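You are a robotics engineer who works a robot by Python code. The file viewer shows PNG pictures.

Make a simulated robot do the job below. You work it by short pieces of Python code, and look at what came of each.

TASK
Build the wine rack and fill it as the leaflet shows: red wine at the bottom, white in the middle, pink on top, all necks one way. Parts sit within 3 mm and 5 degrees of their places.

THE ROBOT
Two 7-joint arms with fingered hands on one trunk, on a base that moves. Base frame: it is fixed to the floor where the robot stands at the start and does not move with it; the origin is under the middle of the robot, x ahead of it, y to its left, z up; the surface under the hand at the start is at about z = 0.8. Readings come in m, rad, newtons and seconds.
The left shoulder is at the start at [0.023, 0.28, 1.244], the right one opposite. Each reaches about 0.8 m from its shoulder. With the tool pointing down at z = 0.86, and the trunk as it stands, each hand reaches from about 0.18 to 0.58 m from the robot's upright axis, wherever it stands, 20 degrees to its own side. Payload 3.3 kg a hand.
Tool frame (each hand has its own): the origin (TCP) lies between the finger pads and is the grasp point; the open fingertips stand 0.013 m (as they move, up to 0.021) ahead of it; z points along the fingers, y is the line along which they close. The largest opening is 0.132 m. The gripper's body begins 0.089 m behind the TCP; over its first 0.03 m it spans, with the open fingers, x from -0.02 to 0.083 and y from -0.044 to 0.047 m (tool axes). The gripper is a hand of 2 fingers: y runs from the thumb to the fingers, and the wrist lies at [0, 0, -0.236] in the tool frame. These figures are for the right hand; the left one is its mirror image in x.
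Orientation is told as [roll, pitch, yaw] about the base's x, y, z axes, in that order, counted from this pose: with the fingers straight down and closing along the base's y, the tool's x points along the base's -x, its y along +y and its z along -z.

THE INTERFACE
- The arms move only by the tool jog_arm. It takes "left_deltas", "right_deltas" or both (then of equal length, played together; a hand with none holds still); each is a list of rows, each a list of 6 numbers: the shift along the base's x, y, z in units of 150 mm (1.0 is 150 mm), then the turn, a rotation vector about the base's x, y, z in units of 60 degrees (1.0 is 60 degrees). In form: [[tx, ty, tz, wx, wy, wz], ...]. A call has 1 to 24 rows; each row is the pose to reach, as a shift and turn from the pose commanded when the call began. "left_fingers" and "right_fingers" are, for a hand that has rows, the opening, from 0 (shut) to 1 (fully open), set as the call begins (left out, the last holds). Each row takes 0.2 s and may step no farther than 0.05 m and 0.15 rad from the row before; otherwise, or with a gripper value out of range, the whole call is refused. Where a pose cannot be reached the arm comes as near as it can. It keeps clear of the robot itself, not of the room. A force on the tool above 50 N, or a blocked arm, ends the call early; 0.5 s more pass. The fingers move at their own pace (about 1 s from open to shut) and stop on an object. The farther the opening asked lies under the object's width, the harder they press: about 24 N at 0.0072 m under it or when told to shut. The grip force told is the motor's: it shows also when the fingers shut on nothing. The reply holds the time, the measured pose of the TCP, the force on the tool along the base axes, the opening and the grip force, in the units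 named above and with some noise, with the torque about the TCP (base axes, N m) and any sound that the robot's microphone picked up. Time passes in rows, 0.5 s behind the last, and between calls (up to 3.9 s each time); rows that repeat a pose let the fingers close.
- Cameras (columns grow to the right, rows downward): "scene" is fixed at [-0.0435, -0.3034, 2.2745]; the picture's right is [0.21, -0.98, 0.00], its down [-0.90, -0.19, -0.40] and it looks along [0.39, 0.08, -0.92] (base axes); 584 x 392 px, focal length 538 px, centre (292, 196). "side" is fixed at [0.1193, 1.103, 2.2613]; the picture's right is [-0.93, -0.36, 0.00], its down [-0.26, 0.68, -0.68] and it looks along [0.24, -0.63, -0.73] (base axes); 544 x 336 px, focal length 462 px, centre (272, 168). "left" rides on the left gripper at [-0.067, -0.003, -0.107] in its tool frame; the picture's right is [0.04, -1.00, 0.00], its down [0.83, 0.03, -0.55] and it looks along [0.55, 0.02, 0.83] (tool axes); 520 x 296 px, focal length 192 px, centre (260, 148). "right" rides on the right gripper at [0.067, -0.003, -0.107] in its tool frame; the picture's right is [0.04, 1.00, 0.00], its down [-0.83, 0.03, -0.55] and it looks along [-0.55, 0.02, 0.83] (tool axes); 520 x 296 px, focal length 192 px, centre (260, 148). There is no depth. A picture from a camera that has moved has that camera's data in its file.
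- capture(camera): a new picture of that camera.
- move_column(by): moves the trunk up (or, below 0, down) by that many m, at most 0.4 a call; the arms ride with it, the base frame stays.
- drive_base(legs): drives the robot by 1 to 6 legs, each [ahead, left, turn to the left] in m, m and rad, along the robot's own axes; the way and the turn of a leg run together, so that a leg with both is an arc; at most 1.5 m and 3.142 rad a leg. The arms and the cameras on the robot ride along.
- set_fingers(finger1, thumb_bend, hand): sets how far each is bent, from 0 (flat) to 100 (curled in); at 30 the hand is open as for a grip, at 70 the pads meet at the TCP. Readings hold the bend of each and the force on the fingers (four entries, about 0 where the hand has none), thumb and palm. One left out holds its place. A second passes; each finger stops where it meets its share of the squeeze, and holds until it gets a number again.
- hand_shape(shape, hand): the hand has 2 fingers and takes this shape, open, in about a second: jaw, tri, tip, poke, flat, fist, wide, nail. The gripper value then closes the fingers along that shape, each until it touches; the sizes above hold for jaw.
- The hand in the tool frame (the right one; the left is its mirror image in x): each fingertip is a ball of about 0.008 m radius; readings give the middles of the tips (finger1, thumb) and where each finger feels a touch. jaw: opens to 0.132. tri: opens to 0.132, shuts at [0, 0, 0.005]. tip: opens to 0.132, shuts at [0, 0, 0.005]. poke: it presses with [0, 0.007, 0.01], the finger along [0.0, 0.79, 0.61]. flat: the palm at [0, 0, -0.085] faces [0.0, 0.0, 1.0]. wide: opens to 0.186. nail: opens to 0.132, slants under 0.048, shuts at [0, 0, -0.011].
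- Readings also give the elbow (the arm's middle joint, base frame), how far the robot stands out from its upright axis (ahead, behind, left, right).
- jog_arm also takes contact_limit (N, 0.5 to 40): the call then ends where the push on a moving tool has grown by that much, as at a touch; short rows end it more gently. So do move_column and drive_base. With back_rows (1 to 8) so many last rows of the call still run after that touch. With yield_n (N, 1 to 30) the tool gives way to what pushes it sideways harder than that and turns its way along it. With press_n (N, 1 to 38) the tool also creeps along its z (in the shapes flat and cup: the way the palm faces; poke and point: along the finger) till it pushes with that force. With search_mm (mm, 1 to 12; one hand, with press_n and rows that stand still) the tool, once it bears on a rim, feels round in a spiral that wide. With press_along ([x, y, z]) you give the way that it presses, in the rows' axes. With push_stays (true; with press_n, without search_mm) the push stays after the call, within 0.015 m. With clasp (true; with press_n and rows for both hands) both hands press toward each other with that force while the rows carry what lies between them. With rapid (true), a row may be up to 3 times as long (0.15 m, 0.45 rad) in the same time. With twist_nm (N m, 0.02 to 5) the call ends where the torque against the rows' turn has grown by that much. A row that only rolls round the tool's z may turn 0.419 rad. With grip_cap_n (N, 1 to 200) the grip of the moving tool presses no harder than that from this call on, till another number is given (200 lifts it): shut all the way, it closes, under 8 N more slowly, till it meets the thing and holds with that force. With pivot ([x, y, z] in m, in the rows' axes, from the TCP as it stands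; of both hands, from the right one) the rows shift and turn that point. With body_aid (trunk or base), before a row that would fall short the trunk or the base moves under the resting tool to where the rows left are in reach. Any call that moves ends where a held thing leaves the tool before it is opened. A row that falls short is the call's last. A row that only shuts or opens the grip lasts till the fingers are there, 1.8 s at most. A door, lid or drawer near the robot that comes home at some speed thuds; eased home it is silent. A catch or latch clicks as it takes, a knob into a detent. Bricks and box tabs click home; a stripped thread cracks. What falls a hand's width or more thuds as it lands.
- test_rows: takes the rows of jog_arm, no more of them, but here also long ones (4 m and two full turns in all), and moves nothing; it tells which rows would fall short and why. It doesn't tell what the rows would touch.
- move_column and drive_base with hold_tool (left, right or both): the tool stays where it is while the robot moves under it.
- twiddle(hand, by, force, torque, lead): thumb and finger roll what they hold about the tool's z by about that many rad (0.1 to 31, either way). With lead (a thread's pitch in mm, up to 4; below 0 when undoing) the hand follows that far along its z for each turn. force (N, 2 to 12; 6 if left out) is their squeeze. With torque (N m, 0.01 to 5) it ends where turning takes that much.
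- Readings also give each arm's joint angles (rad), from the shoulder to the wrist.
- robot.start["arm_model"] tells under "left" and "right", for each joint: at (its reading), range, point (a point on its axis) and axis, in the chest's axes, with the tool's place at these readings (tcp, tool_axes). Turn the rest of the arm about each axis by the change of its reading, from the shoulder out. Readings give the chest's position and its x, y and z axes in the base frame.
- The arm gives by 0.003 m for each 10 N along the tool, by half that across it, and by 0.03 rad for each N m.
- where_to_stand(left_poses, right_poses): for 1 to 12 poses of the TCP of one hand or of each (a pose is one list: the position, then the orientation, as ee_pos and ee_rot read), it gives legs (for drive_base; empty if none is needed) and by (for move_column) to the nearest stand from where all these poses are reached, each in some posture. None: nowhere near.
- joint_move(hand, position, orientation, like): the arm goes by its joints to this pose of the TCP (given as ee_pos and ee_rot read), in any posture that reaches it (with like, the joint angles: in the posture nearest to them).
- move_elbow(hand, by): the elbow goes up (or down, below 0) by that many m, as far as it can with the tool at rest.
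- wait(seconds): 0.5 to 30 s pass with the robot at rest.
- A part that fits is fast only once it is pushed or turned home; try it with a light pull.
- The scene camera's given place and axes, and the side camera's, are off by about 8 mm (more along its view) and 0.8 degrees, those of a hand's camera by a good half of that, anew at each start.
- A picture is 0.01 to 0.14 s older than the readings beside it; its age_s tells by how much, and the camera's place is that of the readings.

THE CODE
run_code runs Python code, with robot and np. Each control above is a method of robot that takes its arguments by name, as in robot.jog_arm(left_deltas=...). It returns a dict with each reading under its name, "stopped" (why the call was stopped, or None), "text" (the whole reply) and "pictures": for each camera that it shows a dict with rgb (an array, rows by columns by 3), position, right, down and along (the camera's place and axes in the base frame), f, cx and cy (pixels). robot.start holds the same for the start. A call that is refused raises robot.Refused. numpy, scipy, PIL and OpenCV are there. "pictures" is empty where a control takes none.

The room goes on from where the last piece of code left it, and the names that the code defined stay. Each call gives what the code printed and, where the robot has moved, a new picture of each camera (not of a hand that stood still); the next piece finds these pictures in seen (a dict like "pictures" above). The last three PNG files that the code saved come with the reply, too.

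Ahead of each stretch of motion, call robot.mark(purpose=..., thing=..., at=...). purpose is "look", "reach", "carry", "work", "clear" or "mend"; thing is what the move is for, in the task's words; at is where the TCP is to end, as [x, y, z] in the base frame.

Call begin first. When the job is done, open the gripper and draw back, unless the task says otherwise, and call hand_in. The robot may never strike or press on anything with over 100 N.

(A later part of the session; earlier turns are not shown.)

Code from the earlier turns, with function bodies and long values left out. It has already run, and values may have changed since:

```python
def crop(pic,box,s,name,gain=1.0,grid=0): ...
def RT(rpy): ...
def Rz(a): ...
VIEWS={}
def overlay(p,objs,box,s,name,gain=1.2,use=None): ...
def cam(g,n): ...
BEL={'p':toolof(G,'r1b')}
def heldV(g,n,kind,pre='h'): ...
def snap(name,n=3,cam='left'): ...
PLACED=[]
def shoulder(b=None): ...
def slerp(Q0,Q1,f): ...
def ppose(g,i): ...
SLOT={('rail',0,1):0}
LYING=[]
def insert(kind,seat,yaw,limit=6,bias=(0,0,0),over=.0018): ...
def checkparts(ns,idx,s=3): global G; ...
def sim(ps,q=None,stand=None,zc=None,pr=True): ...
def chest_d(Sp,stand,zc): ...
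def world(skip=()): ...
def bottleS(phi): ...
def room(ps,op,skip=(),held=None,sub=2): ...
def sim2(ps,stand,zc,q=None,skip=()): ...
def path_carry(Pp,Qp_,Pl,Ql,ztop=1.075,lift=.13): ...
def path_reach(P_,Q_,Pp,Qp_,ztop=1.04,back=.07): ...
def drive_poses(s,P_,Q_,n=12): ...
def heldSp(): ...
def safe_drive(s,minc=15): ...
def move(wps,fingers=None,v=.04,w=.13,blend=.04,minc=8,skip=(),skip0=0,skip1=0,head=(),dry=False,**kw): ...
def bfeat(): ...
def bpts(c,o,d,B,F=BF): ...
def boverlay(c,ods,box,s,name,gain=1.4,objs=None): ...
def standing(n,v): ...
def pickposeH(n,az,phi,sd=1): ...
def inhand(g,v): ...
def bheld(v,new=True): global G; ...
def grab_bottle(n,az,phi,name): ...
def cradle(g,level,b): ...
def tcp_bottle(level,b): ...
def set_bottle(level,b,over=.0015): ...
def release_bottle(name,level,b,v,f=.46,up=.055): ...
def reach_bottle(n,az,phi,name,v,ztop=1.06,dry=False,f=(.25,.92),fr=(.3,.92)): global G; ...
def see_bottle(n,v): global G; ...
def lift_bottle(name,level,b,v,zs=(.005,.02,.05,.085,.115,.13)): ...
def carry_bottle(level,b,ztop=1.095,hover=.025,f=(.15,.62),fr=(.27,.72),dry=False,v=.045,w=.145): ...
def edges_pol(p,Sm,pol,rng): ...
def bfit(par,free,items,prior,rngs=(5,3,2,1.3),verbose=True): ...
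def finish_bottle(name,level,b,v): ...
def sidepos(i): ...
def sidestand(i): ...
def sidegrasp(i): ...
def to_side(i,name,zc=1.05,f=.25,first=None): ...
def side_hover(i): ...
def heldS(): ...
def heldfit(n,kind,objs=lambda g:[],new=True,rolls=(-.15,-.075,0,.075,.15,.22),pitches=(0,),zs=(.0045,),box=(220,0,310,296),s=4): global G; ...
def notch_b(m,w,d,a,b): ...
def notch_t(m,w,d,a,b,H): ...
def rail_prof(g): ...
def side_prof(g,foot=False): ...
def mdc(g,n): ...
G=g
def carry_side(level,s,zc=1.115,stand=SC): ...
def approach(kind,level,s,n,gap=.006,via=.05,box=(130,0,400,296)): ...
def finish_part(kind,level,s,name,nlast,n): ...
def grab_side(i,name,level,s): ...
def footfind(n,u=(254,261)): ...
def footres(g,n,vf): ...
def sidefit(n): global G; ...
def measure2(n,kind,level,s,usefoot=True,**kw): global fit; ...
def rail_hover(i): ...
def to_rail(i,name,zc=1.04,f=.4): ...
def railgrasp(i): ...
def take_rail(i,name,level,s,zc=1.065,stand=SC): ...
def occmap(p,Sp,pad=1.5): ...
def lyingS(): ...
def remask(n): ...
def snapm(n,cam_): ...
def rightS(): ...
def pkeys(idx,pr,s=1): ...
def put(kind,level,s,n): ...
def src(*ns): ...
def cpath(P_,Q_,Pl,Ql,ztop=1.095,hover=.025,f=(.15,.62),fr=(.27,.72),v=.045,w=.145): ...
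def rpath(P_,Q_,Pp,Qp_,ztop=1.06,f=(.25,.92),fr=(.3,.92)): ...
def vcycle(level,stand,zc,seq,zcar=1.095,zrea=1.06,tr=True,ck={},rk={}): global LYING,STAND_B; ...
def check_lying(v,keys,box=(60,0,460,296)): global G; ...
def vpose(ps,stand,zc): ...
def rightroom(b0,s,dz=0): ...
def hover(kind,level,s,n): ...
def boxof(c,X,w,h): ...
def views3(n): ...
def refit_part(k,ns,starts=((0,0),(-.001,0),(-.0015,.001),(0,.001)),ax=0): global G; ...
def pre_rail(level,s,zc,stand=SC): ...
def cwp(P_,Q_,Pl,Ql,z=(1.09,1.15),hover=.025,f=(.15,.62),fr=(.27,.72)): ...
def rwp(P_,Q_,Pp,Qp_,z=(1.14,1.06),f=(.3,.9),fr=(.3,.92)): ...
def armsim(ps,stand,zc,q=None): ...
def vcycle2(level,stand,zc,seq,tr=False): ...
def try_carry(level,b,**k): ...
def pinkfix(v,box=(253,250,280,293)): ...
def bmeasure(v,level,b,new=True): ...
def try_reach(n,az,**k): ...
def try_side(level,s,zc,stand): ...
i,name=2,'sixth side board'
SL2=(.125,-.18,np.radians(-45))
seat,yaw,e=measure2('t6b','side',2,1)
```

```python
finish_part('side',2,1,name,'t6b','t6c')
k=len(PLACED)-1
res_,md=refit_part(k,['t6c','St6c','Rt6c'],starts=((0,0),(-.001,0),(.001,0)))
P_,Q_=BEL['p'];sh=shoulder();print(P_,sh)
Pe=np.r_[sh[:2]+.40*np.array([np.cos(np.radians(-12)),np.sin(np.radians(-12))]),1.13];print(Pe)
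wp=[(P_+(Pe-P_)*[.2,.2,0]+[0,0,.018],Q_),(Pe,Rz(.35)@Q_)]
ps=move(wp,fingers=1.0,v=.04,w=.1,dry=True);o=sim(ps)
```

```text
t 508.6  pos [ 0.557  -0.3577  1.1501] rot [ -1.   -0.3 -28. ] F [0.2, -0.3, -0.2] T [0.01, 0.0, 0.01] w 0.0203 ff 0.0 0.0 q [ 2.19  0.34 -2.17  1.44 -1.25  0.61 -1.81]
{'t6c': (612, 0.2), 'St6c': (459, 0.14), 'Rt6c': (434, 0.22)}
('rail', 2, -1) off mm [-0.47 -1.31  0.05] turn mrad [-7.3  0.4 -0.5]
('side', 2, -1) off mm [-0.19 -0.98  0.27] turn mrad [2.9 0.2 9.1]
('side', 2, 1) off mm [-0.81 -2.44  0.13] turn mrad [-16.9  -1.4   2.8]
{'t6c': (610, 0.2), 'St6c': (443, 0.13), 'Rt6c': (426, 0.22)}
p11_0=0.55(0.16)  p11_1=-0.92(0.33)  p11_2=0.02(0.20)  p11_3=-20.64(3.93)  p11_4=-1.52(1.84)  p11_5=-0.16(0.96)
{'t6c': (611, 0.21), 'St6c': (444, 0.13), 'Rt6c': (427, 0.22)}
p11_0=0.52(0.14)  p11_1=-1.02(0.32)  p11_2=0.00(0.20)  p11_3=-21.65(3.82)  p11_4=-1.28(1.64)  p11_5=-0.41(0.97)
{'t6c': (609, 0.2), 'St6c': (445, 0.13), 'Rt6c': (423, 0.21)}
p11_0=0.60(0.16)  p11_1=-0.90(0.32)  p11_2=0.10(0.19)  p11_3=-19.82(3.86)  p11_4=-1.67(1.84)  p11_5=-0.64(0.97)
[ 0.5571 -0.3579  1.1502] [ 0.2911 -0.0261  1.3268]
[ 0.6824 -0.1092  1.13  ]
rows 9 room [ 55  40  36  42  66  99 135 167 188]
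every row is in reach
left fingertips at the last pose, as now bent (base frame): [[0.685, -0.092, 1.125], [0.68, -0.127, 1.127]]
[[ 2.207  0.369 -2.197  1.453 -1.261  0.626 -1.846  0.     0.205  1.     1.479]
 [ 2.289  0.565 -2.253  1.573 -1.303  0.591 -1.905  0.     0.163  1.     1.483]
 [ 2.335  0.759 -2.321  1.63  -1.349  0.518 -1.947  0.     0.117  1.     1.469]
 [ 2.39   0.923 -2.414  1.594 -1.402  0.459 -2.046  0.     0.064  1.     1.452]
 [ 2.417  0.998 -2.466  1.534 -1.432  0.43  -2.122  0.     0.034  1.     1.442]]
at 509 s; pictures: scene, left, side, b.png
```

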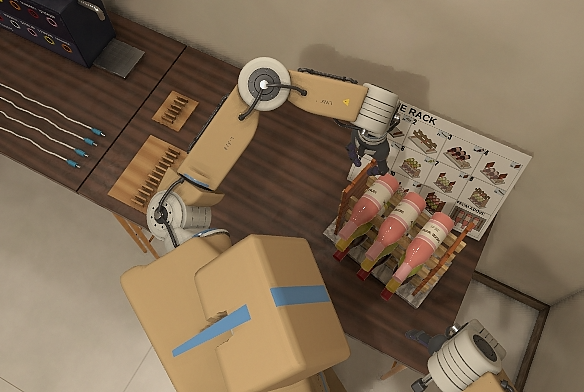

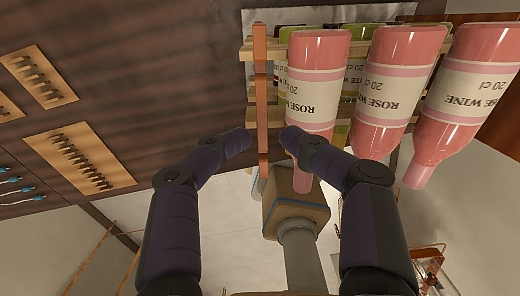

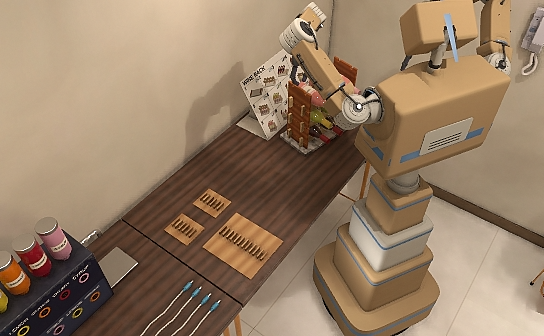

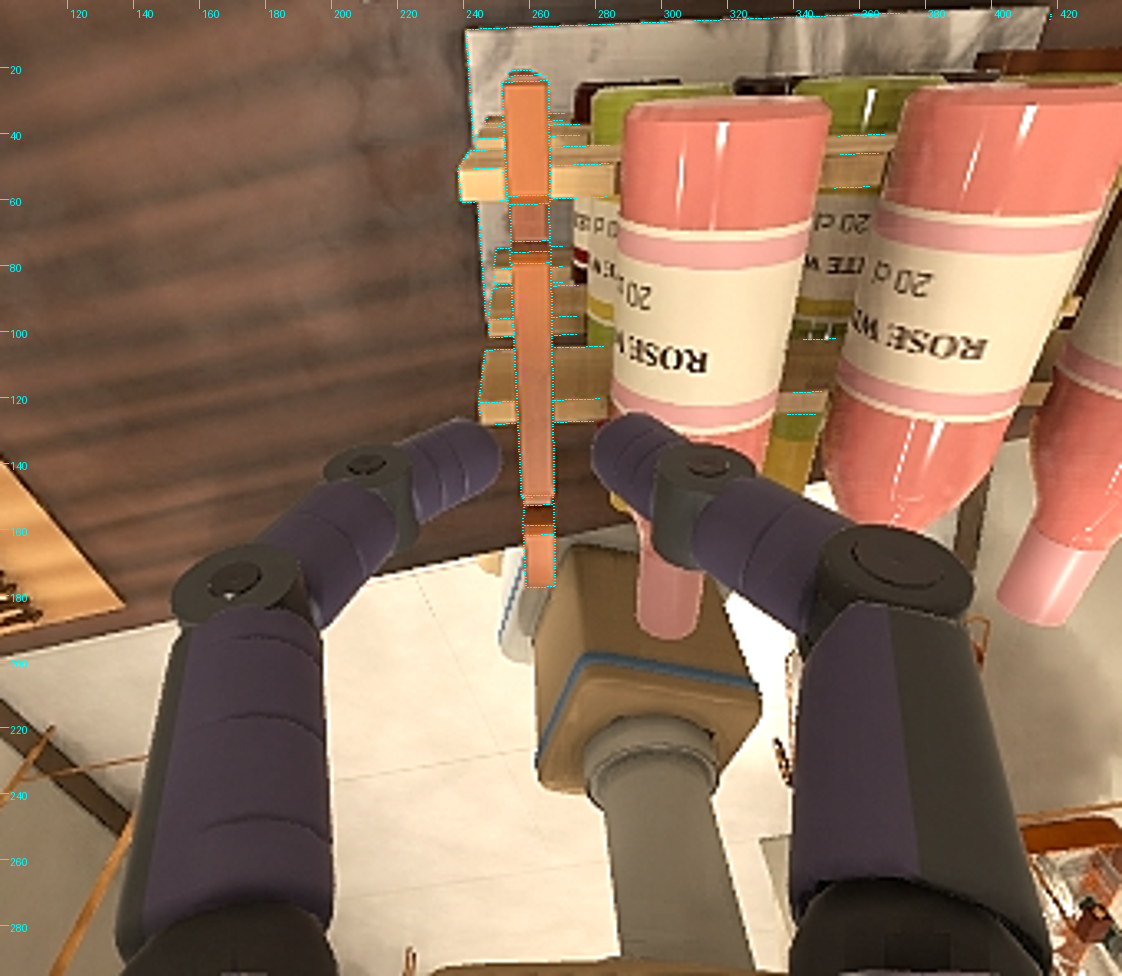

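```python
Pe=np.r_[sh[:2]+.39*np.array([np.cos(np.radians(-17)),np.sin(np.radians(-17))]),1.10];Qe=RT([0,0,np.radians(40)])
wp=[(P_+(Pe-P_)*[.2,.2,0]+[0,0,.022],slerp(Q_,Qe,.15)),(np.r_[(P_+(Pe-P_)*.55)[:2],1.155],slerp(Q_,Qe,.55)),(Pe,Qe)]
ps=move(wp,fingers=1.0,v=.04,w=.13,dry=True);o=sim(ps);print(room([BEL['p']]+ps,.02),room([BEL['p']]+ps,.06))
if o[:,8].min()>.06 and room([BEL['p']]+ps,.06).min()>20:
    robot.mark(purpose='clear',thing=name,at=Pe.tolist())
    r=move(wp,fingers=1.0,v=.04,w=.13)
```

```text
rows 11 room [ 56  46  41  39  46  63  86 115 146 169 185]
every row is in reach
left fingertips at the last pose, as now bent (base frame): [[0.653, -0.127, 1.095], [0.676, -0.153, 1.096]]
[[ 2.21   0.365 -2.196  1.448 -1.265  0.63  -1.785  0.     0.201  1.     1.48 ]
 [ 2.284  0.51  -2.24   1.546 -1.3    0.613 -1.62   0.     0.166  1.     1.487]
 [ 2.306  0.633 -2.271  1.609 -1.324  0.561 -1.446  0.     0.142  1.     1.479]
 [ 2.308  0.768 -2.307  1.649 -1.346  0.487 -1.296  0.     0.12   1.     1.463]
 [ 2.29   0.906 -2.338  1.647 -1.368  0.402 -1.177  0.     0.098  1.     1.441]
 [ 2.276  0.977 -2.353  1.625 -1.379  0.359 -1.125  0.     0.087  1.     1.428]]
[ 27  36  52  67  84 102 122 142 165 188 203] [ 35  35  43  54  69  89 111 135 162 185 199]
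rows 11 room [ 56  46  41  39  46  63  86 115 146 169 185]
t 511.9  pos [ 0.664  -0.1408  1.1006] rot [-0.2 -0.3 39.4] F [-0.4, -0.7, 0.1] T [0.0, 0.02, 0.01] w 0.1317 ff 0.1 0.0 q [ 2.3   0.98 -2.37  1.66 -1.37  0.35 -1.11]
at 512 s; pictures: scene, left, side
```

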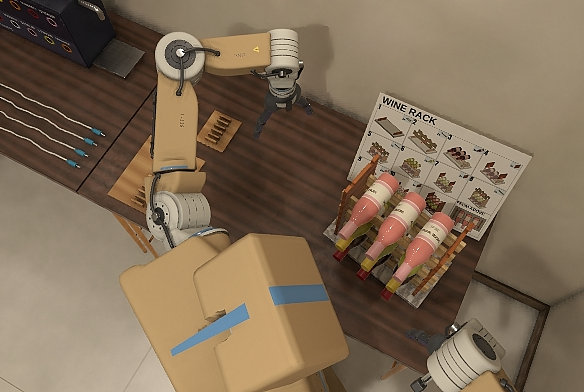

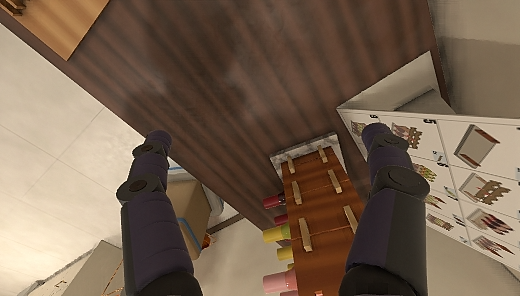

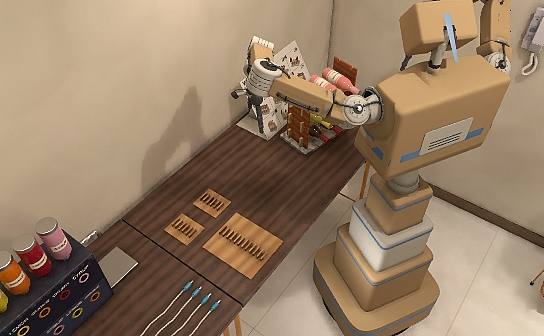

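```python
for n_,c_ in(('fz','left'),('Sfz','scene'),('Rfz','right')):
    snap(n_,n=6,cam=c_);remask(n_)
checkparts(['fz','Sfz','Rfz'],list(range(len(PLACED))),s=1.5)
for key,i_ in SLOT.items():
    k_,o_,R_=ppose(G,i_);kind,level,s_=key;h_=.025 if kind=='rail' else .044
    ideal=np.array([s_*.038,0,.004+level*.09+h_]) if kind=='rail' else np.array([0,s_*.135,.030+level*.09+h_])
    print(key,'centre off %.1f mm'%(1000*np.linalg.norm(Rz(G['ba']).T@(o_+R_[:,2]*h_-[G['bx'],G['by'],G['bz']])-ideal)),end='; ')
print()
ly_=list(LYING);check_lying('Sfz',[(2,-.08),(2,0),(2,.08)],box=(315,145,490,320));LYING[:]=ly_
overlay(*checkparts.md(G,'Sfz')[:2],(315,145,490,320),6,'a.png',1.3)
crop(VIEWS['Rfz'],(290,80,520,290),5,'c.png',1.2)
```

```text
{'fz': (473, 0.16), 'Sfz': (486, 0.14), 'Rfz': (430, 0.21)}
('rail', 0, 1) off mm [ 0.36 -0.12  0.12] turn mrad [-8.6  0.1  0.6]
('rail', 0, -1) off mm [ 0.04 -0.44  0.13] turn mrad [-3.8 -0.7 -0.6]
('side', 0, 1) off mm [ 0.26 -0.38  0.24] turn mrad [-1.2 -0.3  6.4]
('side', 0, -1) off mm [ 0.06 -0.23 -0.03] turn mrad [-0.5  0.   2.5]
('rail', 1, 1) off mm [ 0.01 -0.75  0.25] turn mrad [-7.6 -0.2 -1.3]
('rail', 1, -1) off mm [-0.16 -0.88 -0.04] turn mrad [-7.4 -0.4 -1.2]
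('side', 1, -1) off mm [ 0.36 -0.71  0.07] turn mrad [-1.2 -0.1  4.9]
('side', 1, 1) off mm [ 0.24 -0.45  0.27] turn mrad [6.9 0.  4.4]
('rail', 2, 1) off mm [-0.32 -0.79  0.01] turn mrad [-3.  -1.7  1.3]
('rail', 2, -1) off mm [-0.45 -1.31  0.1 ] turn mrad [-7.2  0.5 -0.6]
('side', 2, -1) off mm [-0.49 -1.04  0.25] turn mrad [ 2.2 -0.1  8.8]
('side', 2, 1) off mm [-0.53 -1.6  -0.32] turn mrad [-8.1 -2.2  6.1]
('rail', 0, 1) centre off 0.2 mm; ('rail', 0, -1) centre off 0.5 mm; ('side', 0, 1) centre off 0.5 mm; ('side', 0, -1) centre off 0.2 mm; ('rail', 1, 1) centre off 0.8 mm; ('rail', 1, -1) centre off 1.0 mm; ('side', 1, -1) centre off 0.7 mm; ('side', 1, 1) centre off 0.8 mm; ('rail', 2, 1) centre off 0.9 mm; ('rail', 2, -1) centre off 1.4 mm; ('side', 2, -1) centre off 1.3 mm; ('side', 2, 1) centre off 1.4 mm; 
{'Sfz': (471, 0.13)}
points 143, median 0.12 px, inliers 0.96
2 -0.08 ya=-0.05(0.43)  yb=-0.12(0.15)  yz=0.23(0.68)  yt=-16.58(6.82)  ys=-0.03(2.09)
points 141, median 0.19 px, inliers 0.95
2 0 ya=0.21(0.43)  yb=0.20(0.17)  yz=0.20(0.68)  yt=-14.71(6.82)  ys=-2.93(2.40)
points 142, median 0.18 px, inliers 0.91
2 0.08 ya=-0.75(0.43)  yb=0.07(0.20)  yz=0.17(0.68)  yt=-14.26(6.85)  ys=-2.31(2.46)
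at 512 s; pictures: b.png, a.png, c.png
```

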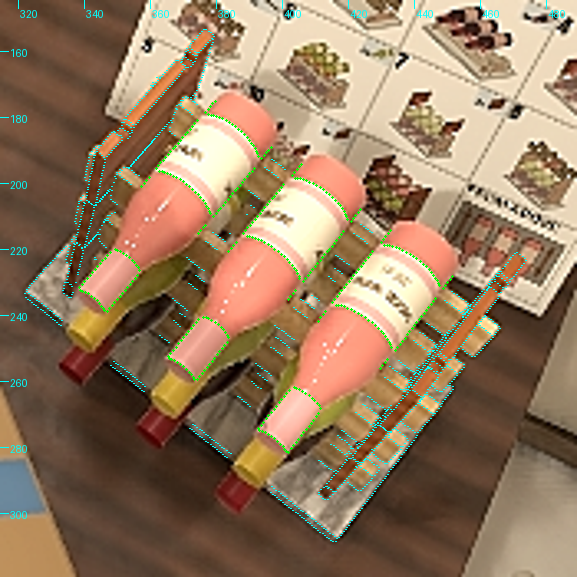

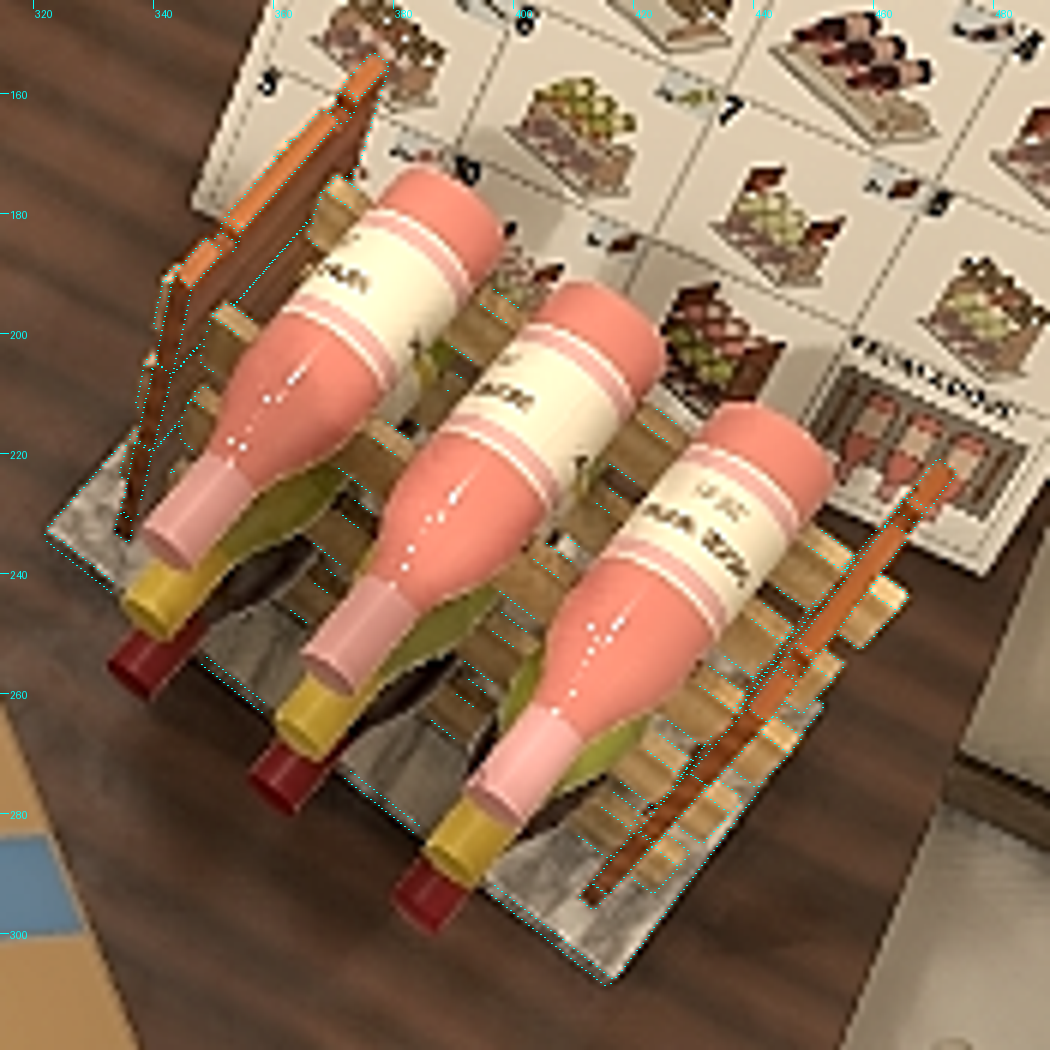

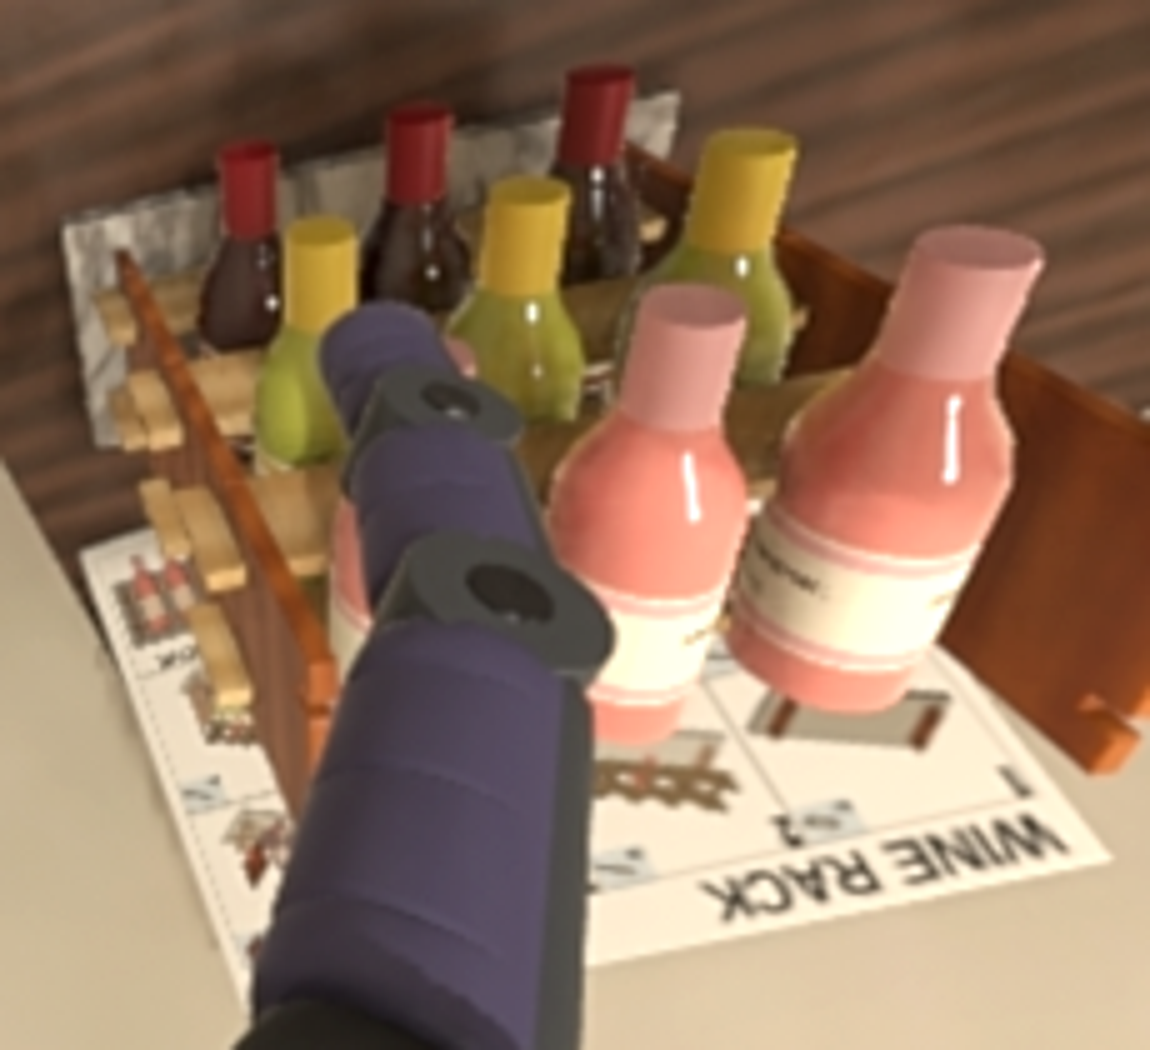

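Request:
hand_in()

```text
Handed in.
```

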